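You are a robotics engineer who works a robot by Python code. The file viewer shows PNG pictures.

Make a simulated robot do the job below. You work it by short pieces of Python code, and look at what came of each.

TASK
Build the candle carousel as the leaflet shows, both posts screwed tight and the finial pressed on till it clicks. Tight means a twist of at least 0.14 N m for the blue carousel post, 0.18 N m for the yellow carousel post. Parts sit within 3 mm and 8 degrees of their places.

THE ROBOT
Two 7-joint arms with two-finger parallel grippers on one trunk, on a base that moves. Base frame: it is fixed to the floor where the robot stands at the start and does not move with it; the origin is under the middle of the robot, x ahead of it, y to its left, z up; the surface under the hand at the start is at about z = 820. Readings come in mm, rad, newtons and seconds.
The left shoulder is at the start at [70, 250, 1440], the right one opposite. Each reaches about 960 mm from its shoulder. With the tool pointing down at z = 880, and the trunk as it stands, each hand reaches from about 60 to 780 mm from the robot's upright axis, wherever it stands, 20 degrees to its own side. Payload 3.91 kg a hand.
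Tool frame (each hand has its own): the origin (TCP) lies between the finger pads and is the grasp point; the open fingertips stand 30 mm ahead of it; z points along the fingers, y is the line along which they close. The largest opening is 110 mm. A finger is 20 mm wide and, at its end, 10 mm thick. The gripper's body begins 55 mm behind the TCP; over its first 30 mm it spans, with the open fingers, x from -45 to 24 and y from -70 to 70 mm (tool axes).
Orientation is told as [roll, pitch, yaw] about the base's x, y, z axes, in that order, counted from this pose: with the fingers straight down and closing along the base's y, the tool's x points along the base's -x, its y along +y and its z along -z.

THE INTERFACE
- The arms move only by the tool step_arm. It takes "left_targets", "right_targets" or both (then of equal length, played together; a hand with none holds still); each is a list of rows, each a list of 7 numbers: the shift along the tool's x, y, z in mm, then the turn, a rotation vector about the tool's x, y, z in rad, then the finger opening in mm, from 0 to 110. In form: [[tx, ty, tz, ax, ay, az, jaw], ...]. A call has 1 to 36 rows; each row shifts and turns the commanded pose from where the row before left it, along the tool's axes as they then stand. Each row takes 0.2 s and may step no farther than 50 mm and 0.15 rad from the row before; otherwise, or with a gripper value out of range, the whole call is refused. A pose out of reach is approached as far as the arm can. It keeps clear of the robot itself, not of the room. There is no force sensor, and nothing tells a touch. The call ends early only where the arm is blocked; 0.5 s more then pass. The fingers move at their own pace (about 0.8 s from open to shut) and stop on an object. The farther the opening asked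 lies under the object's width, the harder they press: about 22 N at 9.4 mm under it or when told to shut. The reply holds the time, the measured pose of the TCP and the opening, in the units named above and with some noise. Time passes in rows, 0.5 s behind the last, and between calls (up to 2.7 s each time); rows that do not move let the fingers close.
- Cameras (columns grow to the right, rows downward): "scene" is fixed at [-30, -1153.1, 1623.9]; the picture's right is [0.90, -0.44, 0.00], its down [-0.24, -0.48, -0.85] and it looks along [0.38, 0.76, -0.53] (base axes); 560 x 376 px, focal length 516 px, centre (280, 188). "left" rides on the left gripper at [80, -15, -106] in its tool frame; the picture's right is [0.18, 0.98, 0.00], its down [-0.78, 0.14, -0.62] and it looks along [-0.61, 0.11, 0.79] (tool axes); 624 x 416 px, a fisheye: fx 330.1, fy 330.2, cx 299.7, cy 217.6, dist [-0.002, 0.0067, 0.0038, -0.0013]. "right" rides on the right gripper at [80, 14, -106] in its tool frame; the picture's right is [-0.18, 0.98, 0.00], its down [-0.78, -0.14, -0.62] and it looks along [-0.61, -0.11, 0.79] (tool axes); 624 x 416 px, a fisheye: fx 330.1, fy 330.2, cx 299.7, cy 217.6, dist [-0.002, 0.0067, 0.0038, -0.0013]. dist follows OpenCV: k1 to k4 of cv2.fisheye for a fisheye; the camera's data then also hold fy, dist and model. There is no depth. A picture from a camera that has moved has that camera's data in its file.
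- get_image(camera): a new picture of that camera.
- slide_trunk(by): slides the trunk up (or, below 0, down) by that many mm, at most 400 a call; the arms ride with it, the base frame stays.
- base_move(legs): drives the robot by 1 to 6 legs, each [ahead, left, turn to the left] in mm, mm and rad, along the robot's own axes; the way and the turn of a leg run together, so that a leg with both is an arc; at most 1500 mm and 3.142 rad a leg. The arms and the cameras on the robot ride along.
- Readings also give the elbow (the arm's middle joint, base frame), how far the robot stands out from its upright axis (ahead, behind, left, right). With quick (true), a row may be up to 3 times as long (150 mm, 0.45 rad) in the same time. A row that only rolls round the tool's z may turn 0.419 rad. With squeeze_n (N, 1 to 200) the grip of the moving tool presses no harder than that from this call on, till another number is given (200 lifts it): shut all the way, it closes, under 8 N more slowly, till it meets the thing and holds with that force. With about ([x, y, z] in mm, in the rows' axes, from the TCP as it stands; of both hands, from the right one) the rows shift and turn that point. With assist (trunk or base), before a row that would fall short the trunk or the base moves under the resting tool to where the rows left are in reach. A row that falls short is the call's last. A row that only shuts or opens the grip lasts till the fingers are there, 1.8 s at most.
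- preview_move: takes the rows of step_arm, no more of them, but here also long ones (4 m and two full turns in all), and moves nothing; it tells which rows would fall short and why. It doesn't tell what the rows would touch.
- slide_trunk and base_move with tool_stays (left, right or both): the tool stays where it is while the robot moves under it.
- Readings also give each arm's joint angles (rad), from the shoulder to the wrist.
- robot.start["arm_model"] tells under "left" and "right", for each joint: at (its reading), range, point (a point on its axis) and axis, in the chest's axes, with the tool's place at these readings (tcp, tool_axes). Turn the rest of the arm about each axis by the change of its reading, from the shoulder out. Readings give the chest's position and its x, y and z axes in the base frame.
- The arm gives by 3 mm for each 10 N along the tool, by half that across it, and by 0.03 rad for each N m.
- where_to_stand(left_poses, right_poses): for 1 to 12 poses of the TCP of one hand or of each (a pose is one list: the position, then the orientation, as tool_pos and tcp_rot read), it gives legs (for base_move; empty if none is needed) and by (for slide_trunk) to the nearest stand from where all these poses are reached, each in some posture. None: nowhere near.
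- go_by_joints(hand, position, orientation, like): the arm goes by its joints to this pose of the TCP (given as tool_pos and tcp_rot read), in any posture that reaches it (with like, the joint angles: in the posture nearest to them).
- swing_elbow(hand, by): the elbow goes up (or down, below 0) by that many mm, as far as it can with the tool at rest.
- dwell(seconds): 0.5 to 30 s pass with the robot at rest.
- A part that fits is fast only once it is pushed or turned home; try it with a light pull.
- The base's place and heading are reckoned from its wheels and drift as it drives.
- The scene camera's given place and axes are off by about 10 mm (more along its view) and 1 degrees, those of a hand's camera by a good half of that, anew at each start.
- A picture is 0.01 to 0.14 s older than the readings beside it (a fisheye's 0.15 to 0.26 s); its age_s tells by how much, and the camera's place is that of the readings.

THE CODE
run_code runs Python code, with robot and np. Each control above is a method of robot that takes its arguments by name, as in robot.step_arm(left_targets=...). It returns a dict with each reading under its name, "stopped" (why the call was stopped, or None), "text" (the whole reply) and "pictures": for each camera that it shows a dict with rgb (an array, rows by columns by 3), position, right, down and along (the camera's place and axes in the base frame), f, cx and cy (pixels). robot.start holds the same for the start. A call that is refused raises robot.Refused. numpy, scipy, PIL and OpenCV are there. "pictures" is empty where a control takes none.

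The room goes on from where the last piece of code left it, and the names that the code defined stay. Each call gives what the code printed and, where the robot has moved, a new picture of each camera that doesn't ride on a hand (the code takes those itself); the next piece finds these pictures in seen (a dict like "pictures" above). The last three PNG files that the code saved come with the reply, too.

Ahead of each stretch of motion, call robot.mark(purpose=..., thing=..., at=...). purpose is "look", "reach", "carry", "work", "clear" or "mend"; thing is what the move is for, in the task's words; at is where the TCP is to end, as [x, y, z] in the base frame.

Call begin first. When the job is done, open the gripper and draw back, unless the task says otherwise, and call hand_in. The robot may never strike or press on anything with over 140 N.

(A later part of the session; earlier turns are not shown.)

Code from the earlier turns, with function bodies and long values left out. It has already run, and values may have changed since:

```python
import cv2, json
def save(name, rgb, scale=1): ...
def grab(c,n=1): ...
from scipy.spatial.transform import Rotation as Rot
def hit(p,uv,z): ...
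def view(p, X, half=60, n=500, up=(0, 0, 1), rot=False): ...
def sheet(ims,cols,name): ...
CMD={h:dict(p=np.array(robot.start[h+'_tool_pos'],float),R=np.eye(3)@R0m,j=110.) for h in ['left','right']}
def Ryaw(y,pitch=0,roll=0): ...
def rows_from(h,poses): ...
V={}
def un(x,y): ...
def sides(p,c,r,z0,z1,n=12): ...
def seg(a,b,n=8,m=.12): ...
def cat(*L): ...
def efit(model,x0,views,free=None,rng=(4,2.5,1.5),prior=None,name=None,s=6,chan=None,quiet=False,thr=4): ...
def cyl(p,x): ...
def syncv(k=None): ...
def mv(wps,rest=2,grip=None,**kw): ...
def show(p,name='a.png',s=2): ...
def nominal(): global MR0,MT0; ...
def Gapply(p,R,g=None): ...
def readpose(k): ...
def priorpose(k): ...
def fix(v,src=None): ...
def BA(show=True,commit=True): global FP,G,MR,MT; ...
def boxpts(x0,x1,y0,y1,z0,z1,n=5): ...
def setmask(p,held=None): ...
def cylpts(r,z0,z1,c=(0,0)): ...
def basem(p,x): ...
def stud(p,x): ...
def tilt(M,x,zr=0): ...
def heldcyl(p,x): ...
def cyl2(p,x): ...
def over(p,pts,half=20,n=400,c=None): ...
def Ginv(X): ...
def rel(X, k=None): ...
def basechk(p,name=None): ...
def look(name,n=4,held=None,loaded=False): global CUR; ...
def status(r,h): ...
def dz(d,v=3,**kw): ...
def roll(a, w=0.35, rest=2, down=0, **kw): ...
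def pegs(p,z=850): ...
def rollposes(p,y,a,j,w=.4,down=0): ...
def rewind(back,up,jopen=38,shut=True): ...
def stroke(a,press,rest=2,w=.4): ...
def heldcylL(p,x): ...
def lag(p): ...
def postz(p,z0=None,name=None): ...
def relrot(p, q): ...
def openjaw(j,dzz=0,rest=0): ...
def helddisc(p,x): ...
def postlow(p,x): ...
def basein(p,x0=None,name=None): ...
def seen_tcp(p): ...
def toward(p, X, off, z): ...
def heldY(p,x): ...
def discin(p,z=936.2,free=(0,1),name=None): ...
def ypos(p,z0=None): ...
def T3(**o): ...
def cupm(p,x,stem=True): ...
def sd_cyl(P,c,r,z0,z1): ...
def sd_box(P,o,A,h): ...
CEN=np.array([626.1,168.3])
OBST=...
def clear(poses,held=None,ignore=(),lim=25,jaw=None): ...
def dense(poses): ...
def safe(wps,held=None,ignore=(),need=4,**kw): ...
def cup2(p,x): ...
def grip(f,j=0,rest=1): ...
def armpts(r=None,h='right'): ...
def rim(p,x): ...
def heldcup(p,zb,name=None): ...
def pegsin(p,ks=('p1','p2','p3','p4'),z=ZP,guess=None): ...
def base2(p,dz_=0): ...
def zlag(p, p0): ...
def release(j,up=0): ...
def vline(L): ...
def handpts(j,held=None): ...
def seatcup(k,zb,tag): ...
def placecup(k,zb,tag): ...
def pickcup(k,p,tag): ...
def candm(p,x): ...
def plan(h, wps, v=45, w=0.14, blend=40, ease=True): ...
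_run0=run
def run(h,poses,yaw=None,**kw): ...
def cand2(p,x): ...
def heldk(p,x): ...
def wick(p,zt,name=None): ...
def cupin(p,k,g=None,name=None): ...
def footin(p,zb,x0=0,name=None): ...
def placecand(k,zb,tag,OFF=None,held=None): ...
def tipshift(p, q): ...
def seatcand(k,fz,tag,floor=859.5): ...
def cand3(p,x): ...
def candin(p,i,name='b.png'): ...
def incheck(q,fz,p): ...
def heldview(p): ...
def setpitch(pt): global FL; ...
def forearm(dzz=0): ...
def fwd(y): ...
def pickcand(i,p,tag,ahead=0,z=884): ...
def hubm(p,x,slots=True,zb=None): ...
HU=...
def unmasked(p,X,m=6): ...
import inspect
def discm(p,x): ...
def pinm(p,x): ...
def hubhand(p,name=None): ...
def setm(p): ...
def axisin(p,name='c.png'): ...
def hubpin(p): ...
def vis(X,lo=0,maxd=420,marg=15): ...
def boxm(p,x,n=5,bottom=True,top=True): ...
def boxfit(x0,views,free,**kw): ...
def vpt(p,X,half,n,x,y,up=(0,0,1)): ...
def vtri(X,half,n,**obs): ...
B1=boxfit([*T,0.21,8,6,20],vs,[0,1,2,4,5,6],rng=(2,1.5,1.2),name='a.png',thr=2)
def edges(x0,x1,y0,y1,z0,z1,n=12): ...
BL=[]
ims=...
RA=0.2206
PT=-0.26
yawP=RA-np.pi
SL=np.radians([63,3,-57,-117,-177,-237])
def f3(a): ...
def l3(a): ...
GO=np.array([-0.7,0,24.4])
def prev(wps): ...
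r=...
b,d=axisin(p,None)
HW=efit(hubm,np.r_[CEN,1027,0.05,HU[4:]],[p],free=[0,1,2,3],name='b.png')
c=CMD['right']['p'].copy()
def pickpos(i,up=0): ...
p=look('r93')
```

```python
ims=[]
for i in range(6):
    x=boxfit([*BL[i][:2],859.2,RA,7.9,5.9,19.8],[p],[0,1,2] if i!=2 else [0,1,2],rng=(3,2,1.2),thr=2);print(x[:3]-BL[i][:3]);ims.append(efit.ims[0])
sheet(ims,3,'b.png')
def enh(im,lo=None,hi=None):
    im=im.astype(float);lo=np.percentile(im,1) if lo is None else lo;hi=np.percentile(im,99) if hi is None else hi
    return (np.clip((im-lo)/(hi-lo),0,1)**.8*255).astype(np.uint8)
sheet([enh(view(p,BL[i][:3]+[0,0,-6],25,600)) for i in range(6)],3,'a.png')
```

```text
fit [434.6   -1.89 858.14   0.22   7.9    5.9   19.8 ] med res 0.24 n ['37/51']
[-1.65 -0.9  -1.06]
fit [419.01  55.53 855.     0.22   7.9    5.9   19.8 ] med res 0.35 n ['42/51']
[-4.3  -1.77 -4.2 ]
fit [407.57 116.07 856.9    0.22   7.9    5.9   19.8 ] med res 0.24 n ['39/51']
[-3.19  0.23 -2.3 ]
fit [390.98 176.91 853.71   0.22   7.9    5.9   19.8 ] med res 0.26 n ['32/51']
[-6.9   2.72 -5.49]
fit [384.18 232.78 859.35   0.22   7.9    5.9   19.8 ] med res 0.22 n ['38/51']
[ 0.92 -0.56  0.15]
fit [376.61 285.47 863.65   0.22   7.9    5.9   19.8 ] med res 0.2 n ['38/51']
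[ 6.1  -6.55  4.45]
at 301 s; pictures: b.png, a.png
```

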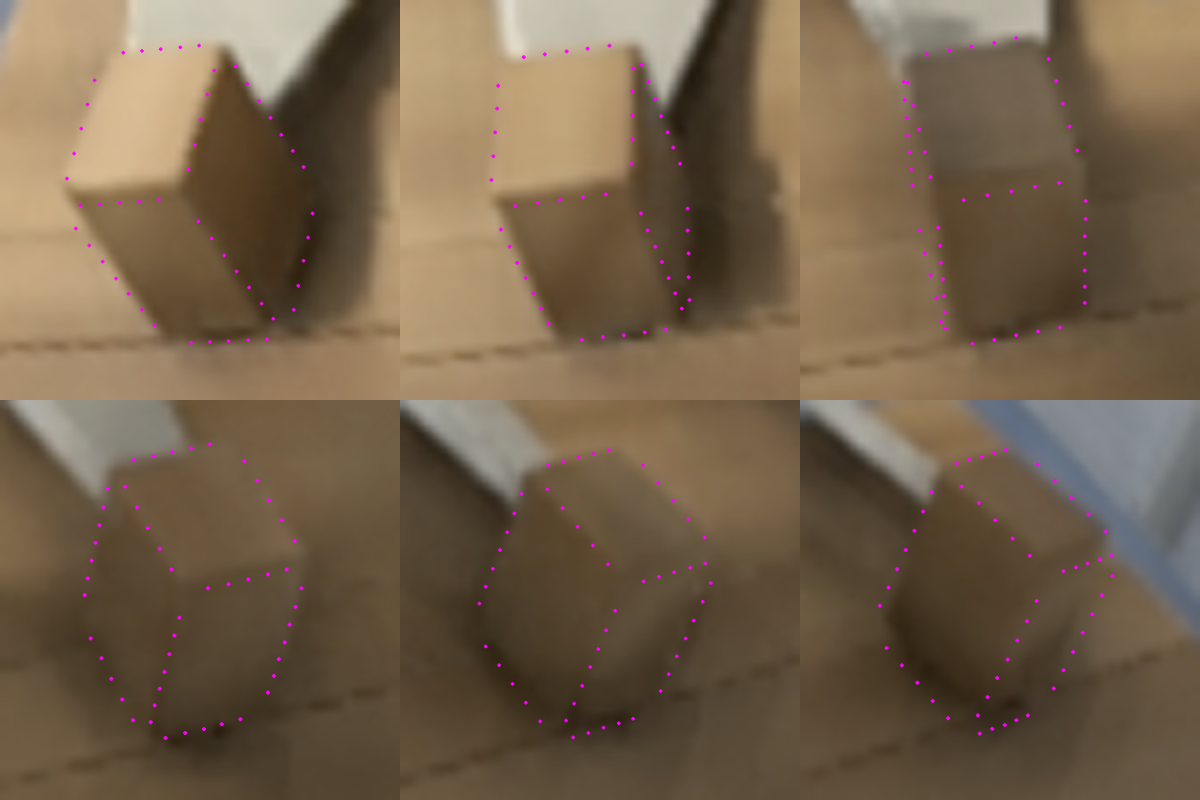

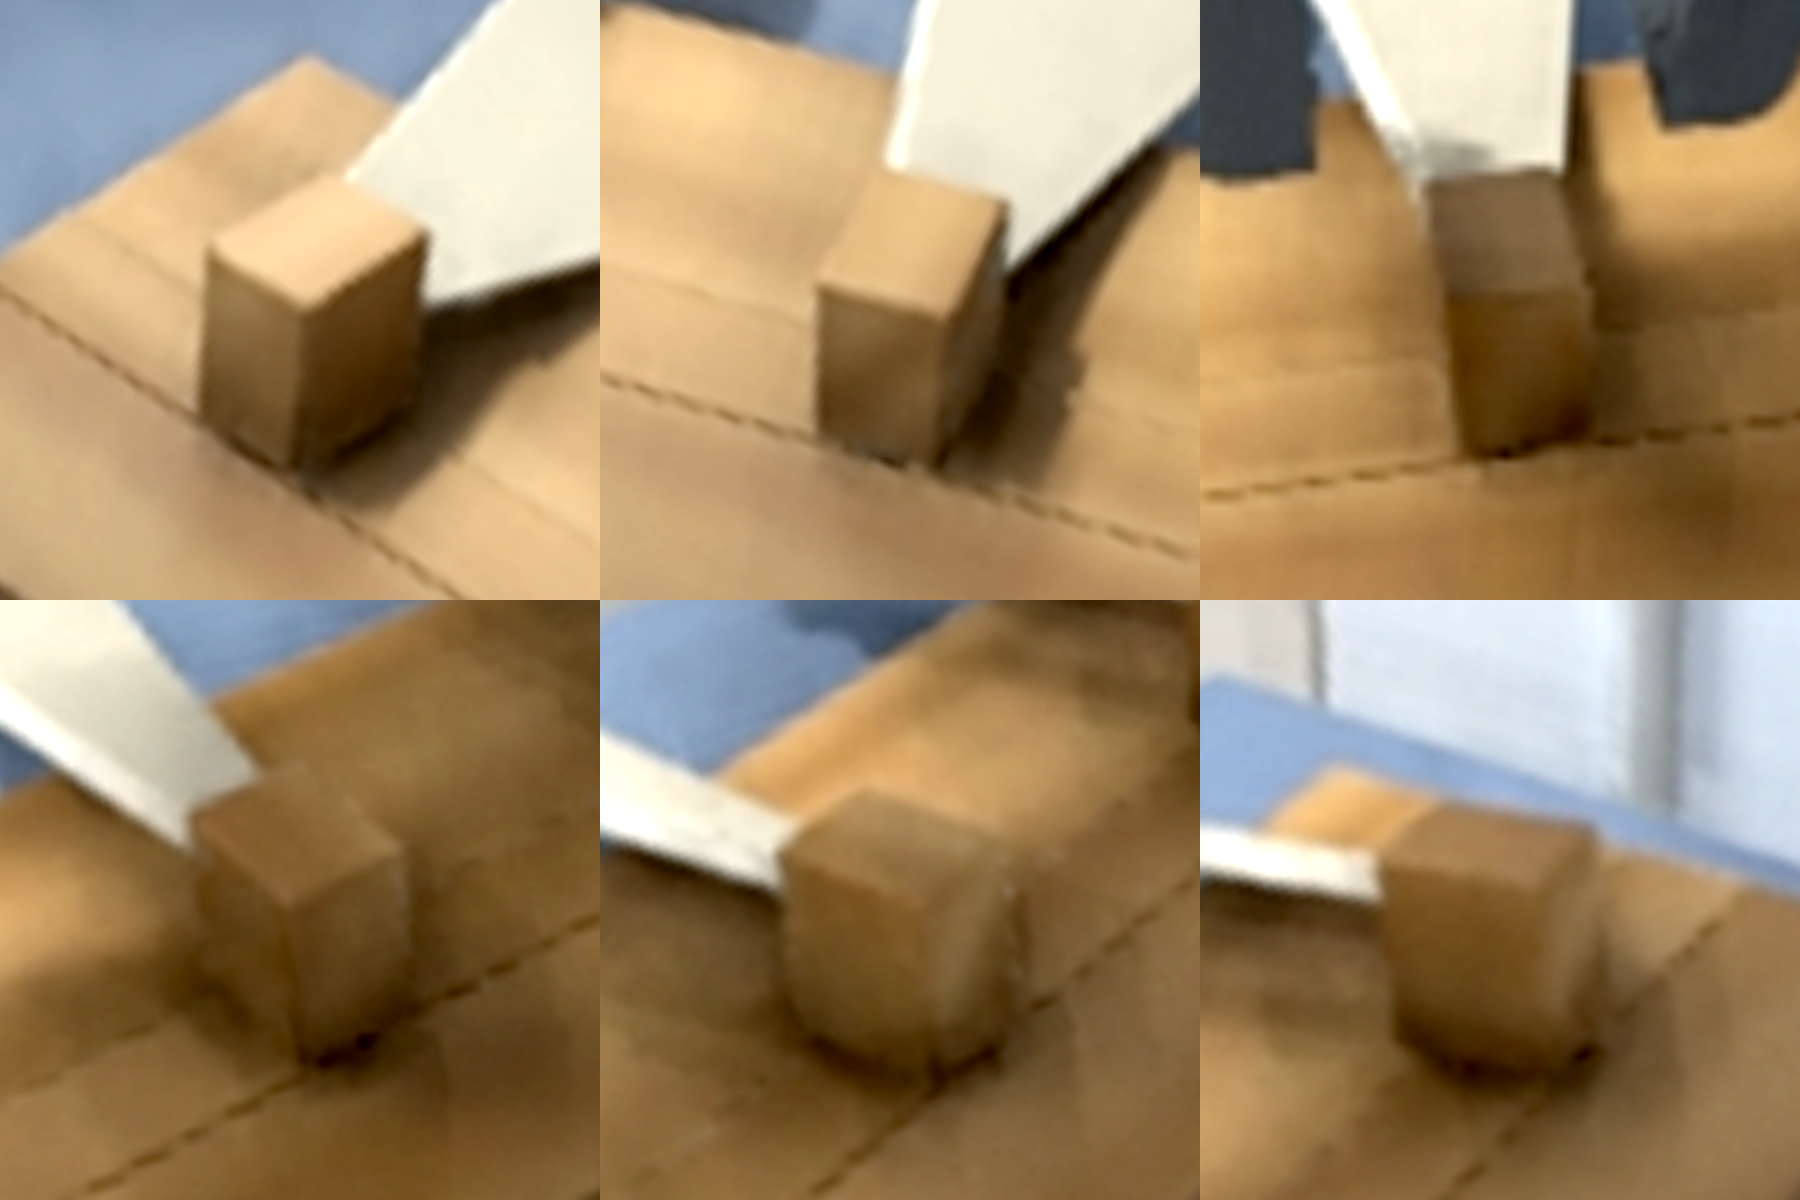

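```python
def bframe(pos,yaw,droop=0,roll=0):
    return np.array(pos,float),Rot.from_euler('ZYX',[yaw,droop,roll]).as_matrix()
def blockedges(cam,o,R,a,b,h,n=5,visc=None,skipfar=False):
    c=(cam-o)@R if visc is None else visc
    C=np.array([[a,b,0],[-a,b,0],[-a,-b,0],[a,-b,0.]]);N=np.array([[0,1,0],[-1,0,0],[0,-1,0],[1,0,0.]]);Z=np.array([0,0,-h]);vf=[(c-C[i])@N[i]>4 for i in range(4)];L=[]
    for i in range(4):
        j=(i+1)%4
        L.append(seg(C[i],C[j],n,.18))
        if vf[i]: L.append(seg(C[i]+Z,C[j]+Z,n,.18))
        if (vf[i] or vf[i-1]) and not(i in(0,3) and abs(c[1])<25): L.append(seg(C[i],C[i]+Z,n+2,.15))
    A,B=cat(*L);return o+A@R.T,o+B@R.T
def plateedges(cam,o,R,a,zb,be,w0,w1,L1,t,n=10,t0=.12,visc=None):
    c=(cam-o)@R if visc is None else visc
    e=np.array([0,np.cos(be),np.sin(be)]);nr=np.array([0,-np.sin(be),np.cos(be)]);L=[]
    for s in(1,-1):
        p0=np.array([a,0,zb])+s*w0*e;p1=np.array([L1,0,zb])+s*w1*e;mid=(p0+p1)/2
        out=np.cross(p1-p0,nr);out*=np.sign(out@e*s)
        topv=(c-mid)@nr>0;sidev=(c-mid)@out>0
        off=(-1 if sidev else 1)*(1 if topv else -1)*t/2*nr
        L.append(seg(p0+off,p1+off,n,t0))
    A,B=cat(*L);return o+A@R.T,o+B@R.T
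def rackm(p,x):
    x0,y0,z0,ra,sp,dr,a,b,h,zb,be,w0,w1,t=x;L=[]
    for i in rackm.ids(p):
        o,R=bframe(np.array([x0,y0,z0])+i*sp*l3(ra),ra-np.pi,dr)
        o0,R0=bframe(BL[i][:3],yawP);vc=(p['position']-o0)@R0
        L+=[blockedges(p['position'],o,R,a,b,h,visc=vc),plateedges(p['position'],o,R,a,zb,be,w0,w1,64,t,visc=vc,t0=.2)]
    return cat(*L)
rackm.ids=lambda p:range(6)
X_=[436.2,-1,859.3,RA,60,0.02,7.2,5.8,20,-10.5,.52,7,20,2.5]
RK=efit(rackm,X_,[p],free=[0,1,2,3,5,6,7,8,9,10,11,12,13],rng=(3,2,1.5,1.2),thr=2,prior=[5,5,5,.05,1,.1,2,2,2,3,.2,3,3,1])
pts=rackm(p,RK)[0]
sheet([over(p,pts,40,600,c=BL[i][:3]+20*f3(yawP)-[0,0,8]) for i in range(6)],3,'a.png')
```

```text
fit [433.98  -1.35 858.73   0.22  60.     0.11   7.75   5.61  19.26  -5.42   0.45   6.71  20.18   0.77] med res 0.24 n ['355/419']
at 301 s; pictures: a.png
```

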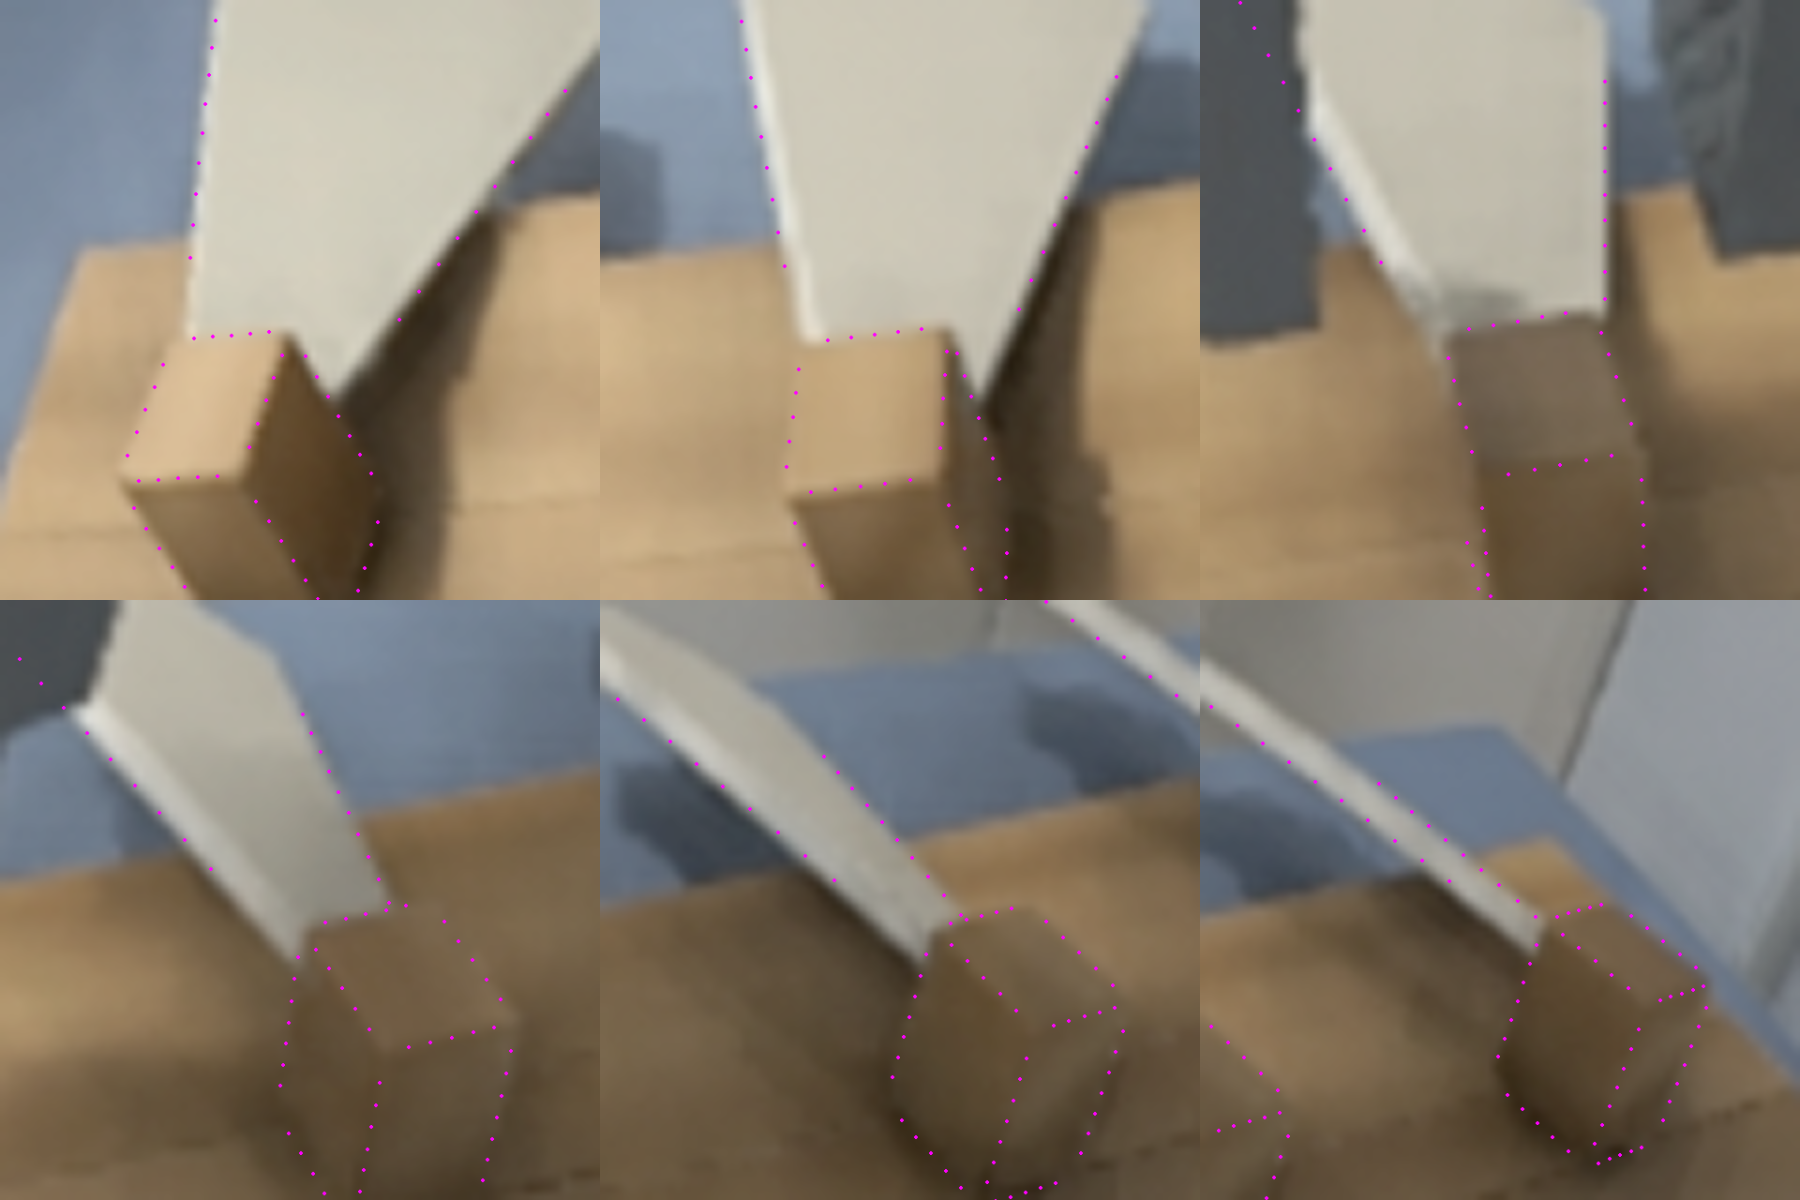

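```python
KS=['r93','r60','r77','r0','r64','r86','r6','r2','r71','r11']
IDS={}
for k in KS:
    IDS[id(V[k])]=[i for i in range(6) if k in [t[0] for t in vis(BL[i][:3],maxd=430,marg=18)] or k=='r93']
print({k:IDS[id(V[k])] for k in KS})
KS=[k for k in KS if IDS[id(V[k])]]
rackm.ids=lambda p:IDS[id(p)]
IX={id(V[k]):i for i,k in enumerate(KS)}
def rackm2(p,x):
    A,B=rackm(p,x[:14]);o=x[14+3*IX[id(p)]:17+3*IX[id(p)]];return A+o,B+o
x0=np.r_[RK,np.zeros(3*len(KS))];x0[13]=2.
RK2=efit(rackm2,x0,[V[k] for k in KS],rng=(2.5,2,1.5,1.2),thr=2,prior=[5,5,5,.05,1,.1,2,2,2,3,.2,3,3,1]+[.4]*(3*len(KS)),quiet=True)
np.set_printoptions(precision=3);print(RK2[:14]);np.set_printoptions(precision=2);print(RK2[14:].reshape(-1,3))
ims=[]
for k in KS:
    i=IDS[id(V[k])][0];pts=rackm2(V[k],RK2)[0];ims.append(over(V[k],pts,30,450,c=BL[i][:3]+18*f3(yawP)-[0,0,8]))
sheet(ims,4,'a.png')
```

```text
{'r93': [0, 1, 2, 3, 4, 5], 'r60': [0, 1, 2, 3], 'r77': [0, 1, 2, 3], 'r0': [0, 1, 2], 'r64': [0], 'r86': [0], 'r6': [3, 4, 5], 'r2': [0], 'r71': [1, 2], 'r11': [2, 3]}
[435.351  -1.196 859.27    0.217  59.889   0.109   7.755   5.555  19.344  -5.354   0.456   6.607  20.259   0.985]
[[-1.21  0.08 -0.4 ]
 [ 0.06 -0.03  0.1 ]
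 [ 0.08 -0.63  0.09]
 [ 0.02 -0.01  0.4 ]
 [-0.11  0.24  0.76]
 [ 0.7   0.22 -0.08]
 [-0.25 -0.15  0.03]
 [-0.13 -0.12 -0.19]
 [ 0.04  0.25  0.04]
 [ 0.2  -0.18 -0.23]]
at 301 s; pictures: a.png
```

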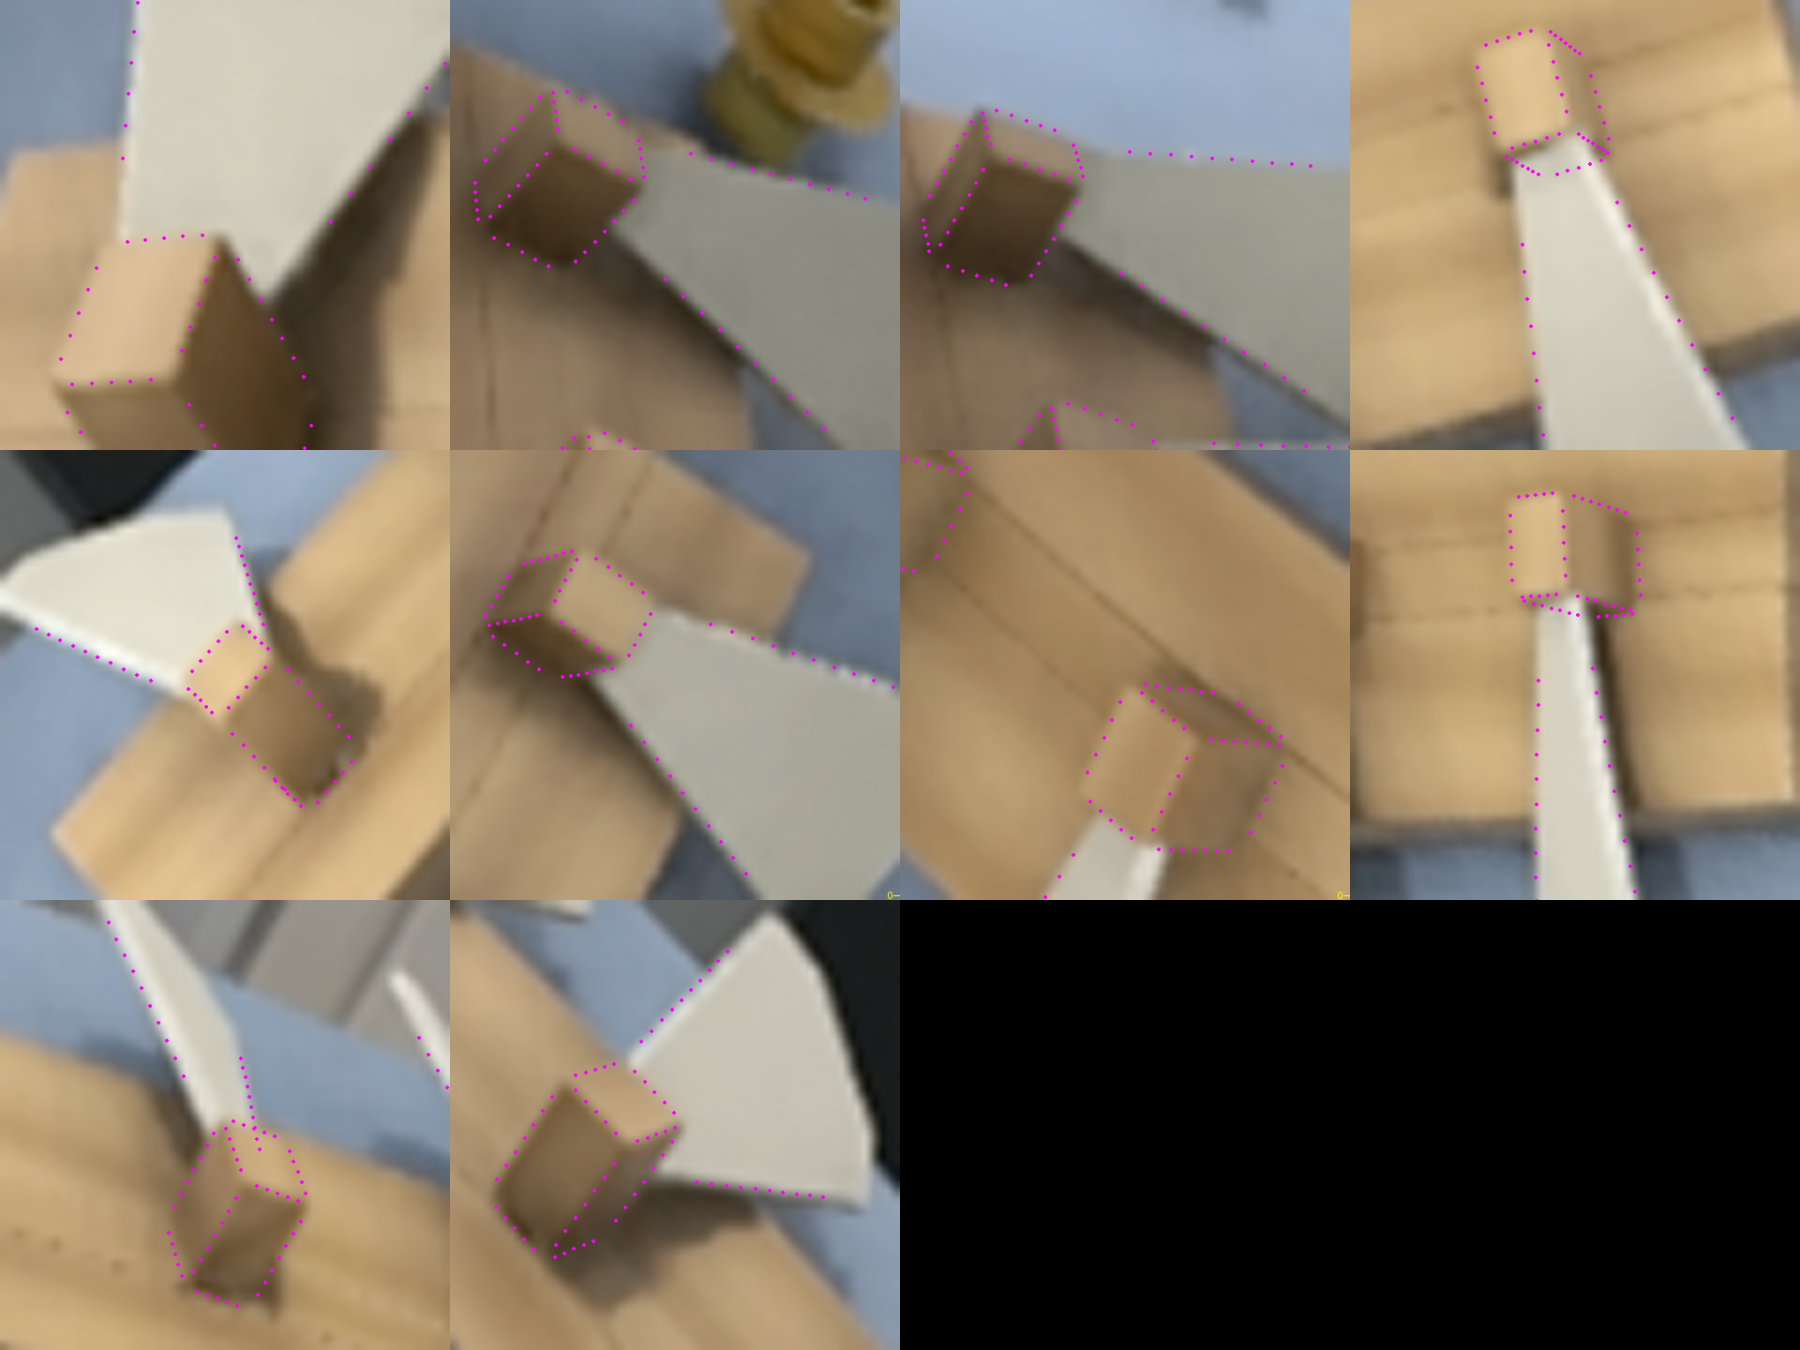

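```python
RKs=RK2[:14].copy();RA=RKs[3];yawP=RA-np.pi;DR=0.109;LAM=0.46;GB=np.array([-6.56,0,23.6])
BSH=dict(a=RKs[6],b=RKs[7],h=RKs[8]);PSH=(RKs[6],RKs[9],RKs[10],RKs[11],RKs[12],64,RKs[13])
for i in range(6): BL[i]=np.r_[RKs[:3]+i*RKs[4]*l3(RA),RA,7.8,5.6,19.4]
LEFT=[0,1,2,3,4,5]
def bladem(p,x):
    o,R=bframe(x[:3],*x[3:6]);vc=bladem.vc
    return cat(blockedges(p['position'],o,R,n=7,visc=vc,**BSH),plateedges(p['position'],o,R,*PSH,visc=vc,t0=.1,n=14))
def bladefit(p,x0,free,prior=(5,5,5,.1,.1,.05),rng=(2.5,1.8,1.2),**kw):
    o,R=bframe(x0[:3],*x0[3:6]);bladem.vc=(p['position']-o)@R
    return efit(bladem,x0,[p],free=free,prior=prior,rng=rng,thr=2,quiet=True,**kw)
def rackin(p,i):
    rackm.ids=lambda p:LEFT
    x=efit(rackm,RKs,[p],free=[0,1,2],rng=(4,2.5,1.8,1.2),thr=2,prior=[3,3,2 if len(LEFT)>2 else .3]+[1]*11,quiet=True);off=x[:3]-RKs[:3]
    y=bladefit(p,np.r_[BL[i][:3]+off,yawP,DR,0],[0,1,3,5],prior=(5,5,5,.1,.1,.03));print('  rack offset',off,'block',y[:3],'yaw/droop/roll',np.round(y[3:]-[yawP,0,0],3));return y
def gripat(y):
    o,R=bframe(y[:3],y[3],y[4]);return o+R@GB
y=rackin(p,2);im0=efit.ims[0]
def bladepts(o,R):
    P=[boxpts(-8,8,-6,6,-20,0,4),boxpts(-6,6,-2,2,-34,-20,4)]
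    for x in np.linspace(8,76,15):
        w=6.7+(min(x,64)-8)*13.6/56;P.append(np.array([[x,s*w*.9,-5.4+s*w*.44] for s in np.linspace(-1,1,5)]))
    return o+np.concatenate(P)@R.T
tgt=(rel(gripat(y))+Ginv(gripat(y)))/2;print(tgt)
safe([(tgt,y[3],22,DR-LAM)],ignore=('rack',),v=12)
setpitch(DR-LAM);p=look('r94');y=rackin(p,2);print('grip error',gripat(y)-p['P']);sheet([im0,efit.ims[0]],2,'b.png');show(p,'a.png')
```

```text
rack offset [-1.22  0.08 -0.41] block [408.1  115.72 858.86] yaw/droop/roll [ 0.    0.11 -0.03]
[412.85 116.39 885.23]
  clearances {'candp1': 23.0}
t=302.0 pos [412.0, 114.5, 884.1] rpy [0.003, -0.353, -2.926] grip 22.5 q [ 0.72  0.35 -1.58  1.66 -2.05  1.38  1.51] el [ 545. -220. 1154.]
  r94: TCP [411.47 115.29 883.55] read-cmd [ 0.01 -2.4   0.81] rot [-0.85  0.96 -2.19]
  rack offset [-0.62 -0.23 -0.31] block [408.95 115.35 858.96] yaw/droop/roll [-0.    0.11 -0.04]
grip error [ 1.33  0.91 -0.41]
at 302 s; pictures: scene, b.png, a.png
```

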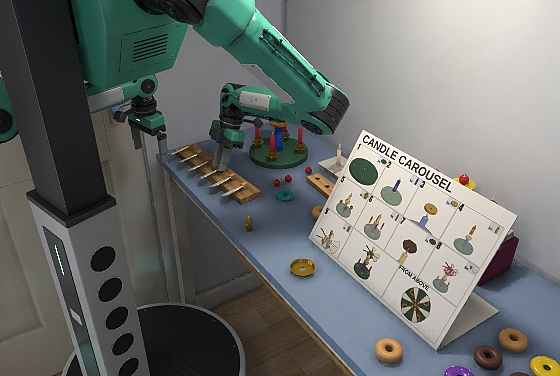

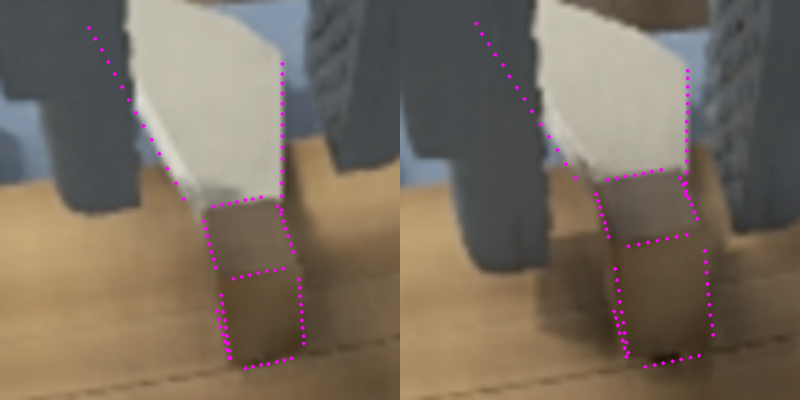

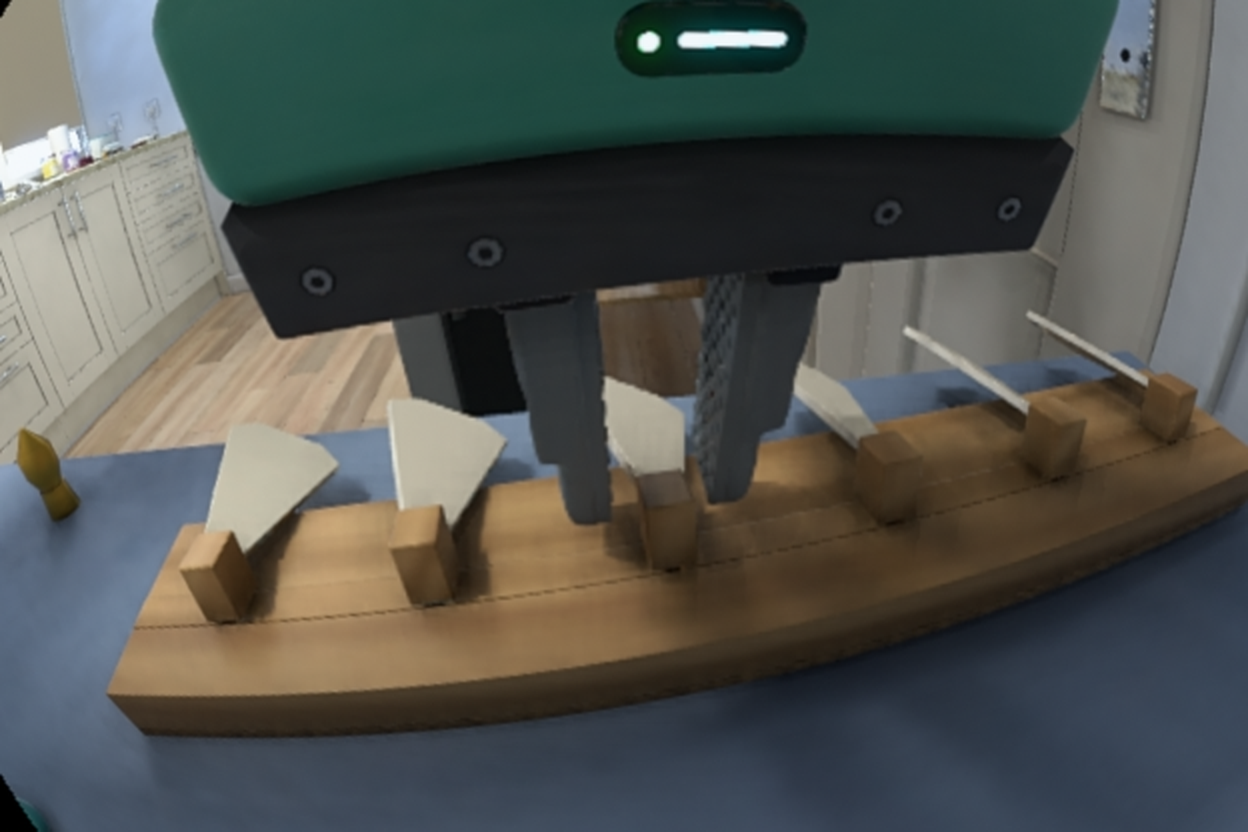

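```python
y=bladefit(p,np.r_[y[:5],0],[0,1,3]);e=gripat(y)-p['P'];print(e)
mv([(CMD['right']['p']+e,None,17)],v=3,ease=False,rest=1)
grip(8,rest=2)
p=look('r95');y=bladefit(p,y,[0,1,3,4,5]);print(y[:3],np.round(y[3:]-[yawP,0,0],3),'grip error',gripat(y)-p['P'])
sheet([cv2.resize(efit.ims[0],(800,800)),enh(view(p,y[:3],30,800))],2,'b.png')
```

```text
[ 1.27  1.01 -0.41]
t=302.7 pos [413.5, 116.8, 882.1] rpy [0.004, -0.354, -2.926] grip 17.3 q [ 0.72  0.35 -1.58  1.65 -2.05  1.38  1.51] el [ 543. -223. 1155.]
t=303.8 pos [413.9, 115.8, 883.5] rpy [0.004, -0.354, -2.926] grip 11.7 q [ 0.72  0.35 -1.58  1.65 -2.04  1.38  1.51] el [ 543. -223. 1155.]
  r95: TCP [413.1  116.58 883.5 ] read-cmd [ 0.5  -2.02  1.33] rot [-2.04  1.75 -2.35]
[407.5  115.44 858.96] [ 0.01  0.11 -0.02] grip error [-1.84 -0.28 -0.35]
at 304 s; pictures: scene, b.png
```

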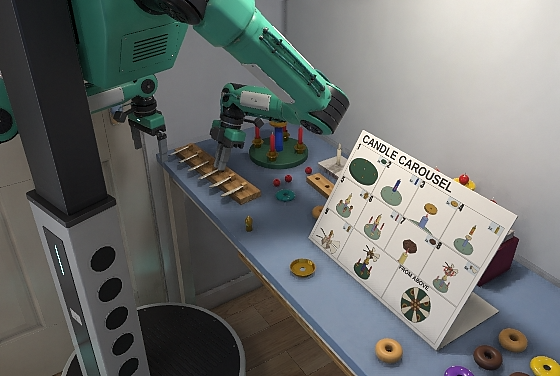

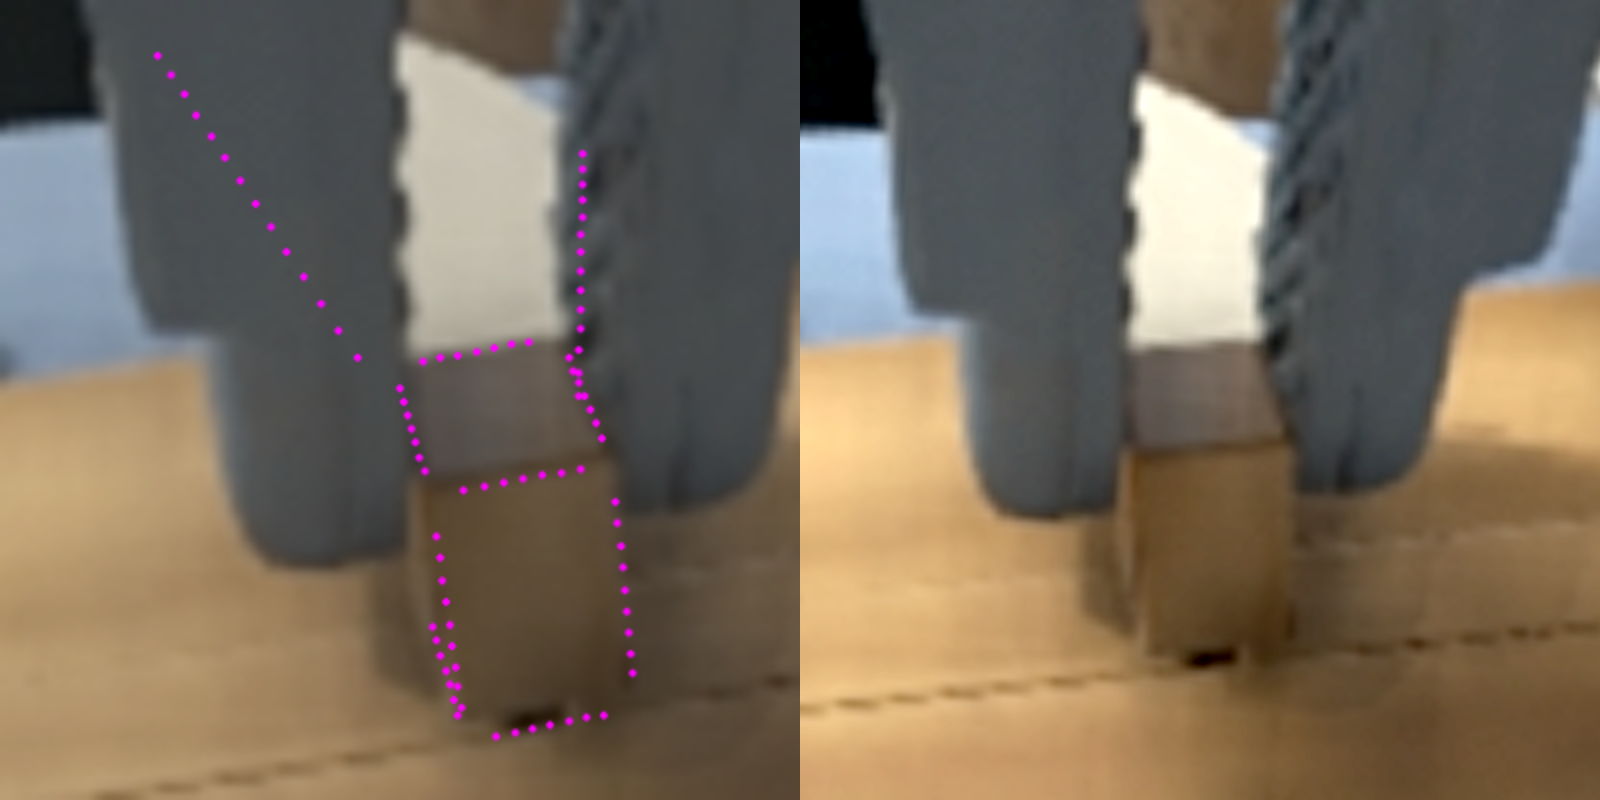

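```python
robot.mark(purpose='carry',thing='blade',at=(np.r_[CEN,1071.]+17*f3(SL[0])).tolist())
c=CMD['right']['p'].copy()
mv([(c+1.0*f3(yawP)+[0,0,18],None,None),(c+3*f3(yawP)+[0,0,70],None,None)],v=14,blend=5)
LEFT.remove(2)
p=look('r96');show(p,'a.png');save('b.png',enh(view(p,p['P']+[0,0,-35]+6*f3(yawP),30,900)))
```

```text
t=306.0 pos [410.0, 116.8, 953.2] rpy [0.004, -0.355, -2.926] grip 11.7 q [ 0.78  0.38 -1.53  1.81 -1.99  1.49  1.61] el [ 561. -228. 1174.]
  r96: TCP [410.07 117.02 953.41] read-cmd [ 0.28 -0.7   1.2 ] rot [-2.57  2.92 -1.89]
at 306 s; pictures: scene, a.png, b.png
```

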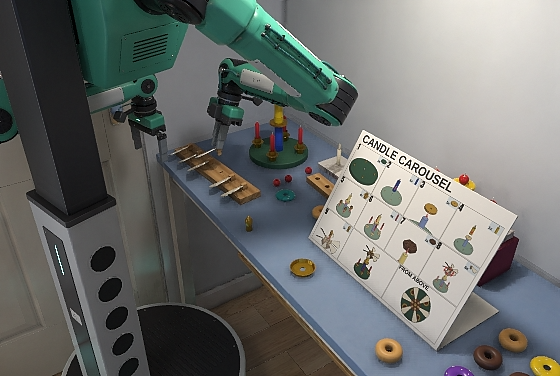

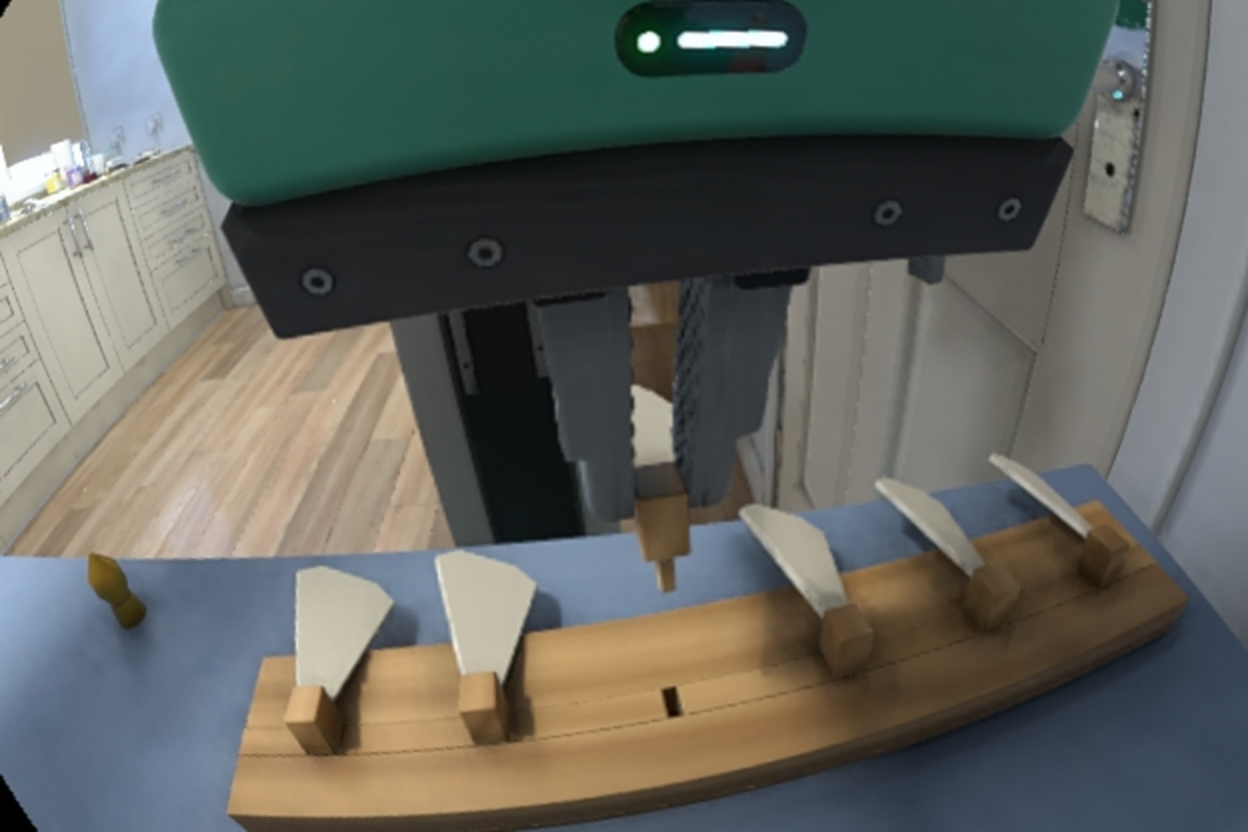

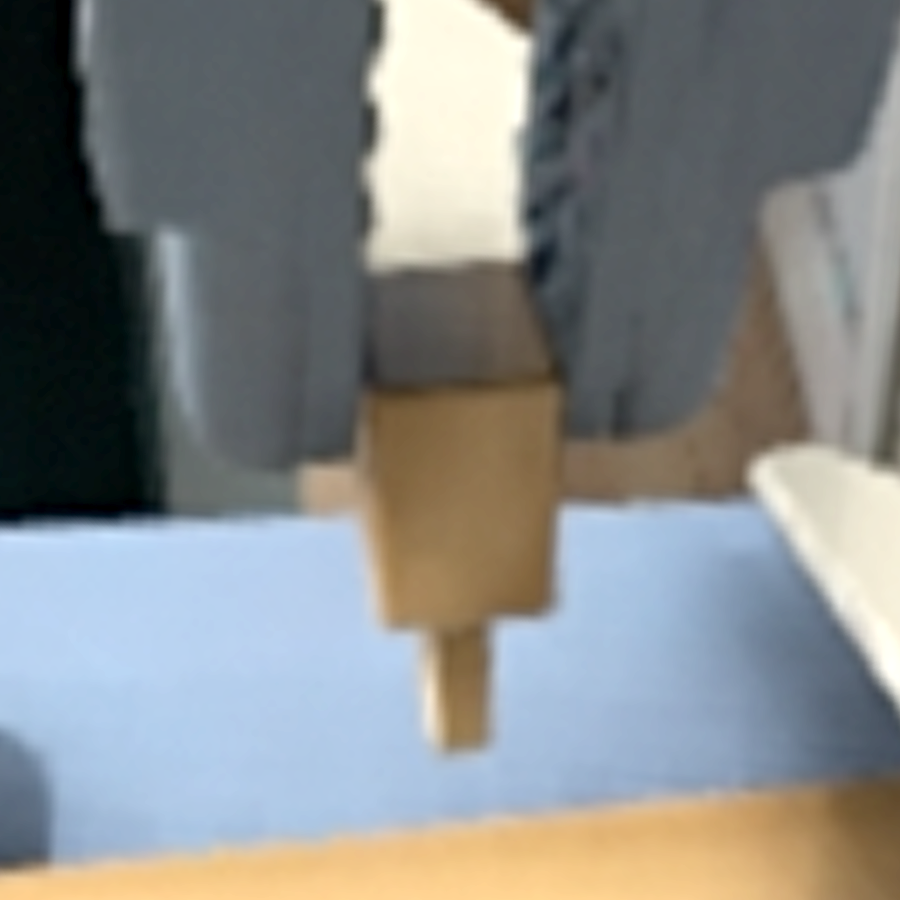

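```python
l=grab('left',4);save('c.png',np.rot90(l['rgb'],2),2)
# rack frame: origin at block-3 station, x = blade direction
def rk(X): return np.array([(X-BL[2][:3])@f3(yawP),(X-BL[2][:3])@l3(yawP),X[2]])
KS=['r93','r94','r95','r96'];IDS={id(V[k]):([0,1,2,3,4,5] if k in('r93','r94') else [0,1,3,4,5]) for k in KS};rackm.ids=lambda p:IDS[id(p)];IX={id(V[k]):i for i,k in enumerate(KS)}
def rackm3(p,x):
    A,B=rackm(p,x[:14]);zr,xr,xf,xb,xs0,xs1,sw,ys=x[14:22];o=np.array([x[0],x[1],0])+2*x[4]*l3(x[3]);u=f3(x[3]-np.pi);v=l3(x[3]-np.pi);Z=np.array([0,0,zr]);L=[(A,B)]
    W=lambda a,b,z=0:o+a*u+b*v+Z+[0,0,z]
    L.append(seg(W(xr,140),W(xr,-200),30))
    if p is V['r96']:
        L+=[seg(W(xs0,ys-sw),W(xs0,ys+sw),4,.3),seg(W(xs1,ys-sw),W(xs1,ys+sw),4,.3),seg(W(xs0,ys-sw),W(xs1,ys-sw),8,.15),seg(W(xs0,ys+sw),W(xs1,ys+sw),8,.15),seg(W(xf,30),W(xf,-30),10)]
    A,B=cat(*L);of=x[22+3*IX[id(p)]:25+3*IX[id(p)]];return A+of,B+of
for nm,(x,y_) in dict(rear=(672,716),front=(669,689),edge=(660,606),redge=(660,778)).items(): print(nm,rk(hit(p,np.array(un(x,y_)),839.3)))
save('b.png',enh(view(p,hit(p,np.array(un(671,702)),839.3),15,900)))
```

```text
rear [ -6.28   1.11 839.3 ]
front [  4.46  -0.07 839.3 ]
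edge [ 41.62  -4.18 839.3 ]
redge [-27.85   9.15 839.3 ]
at 306 s; pictures: c.png, b.png
```

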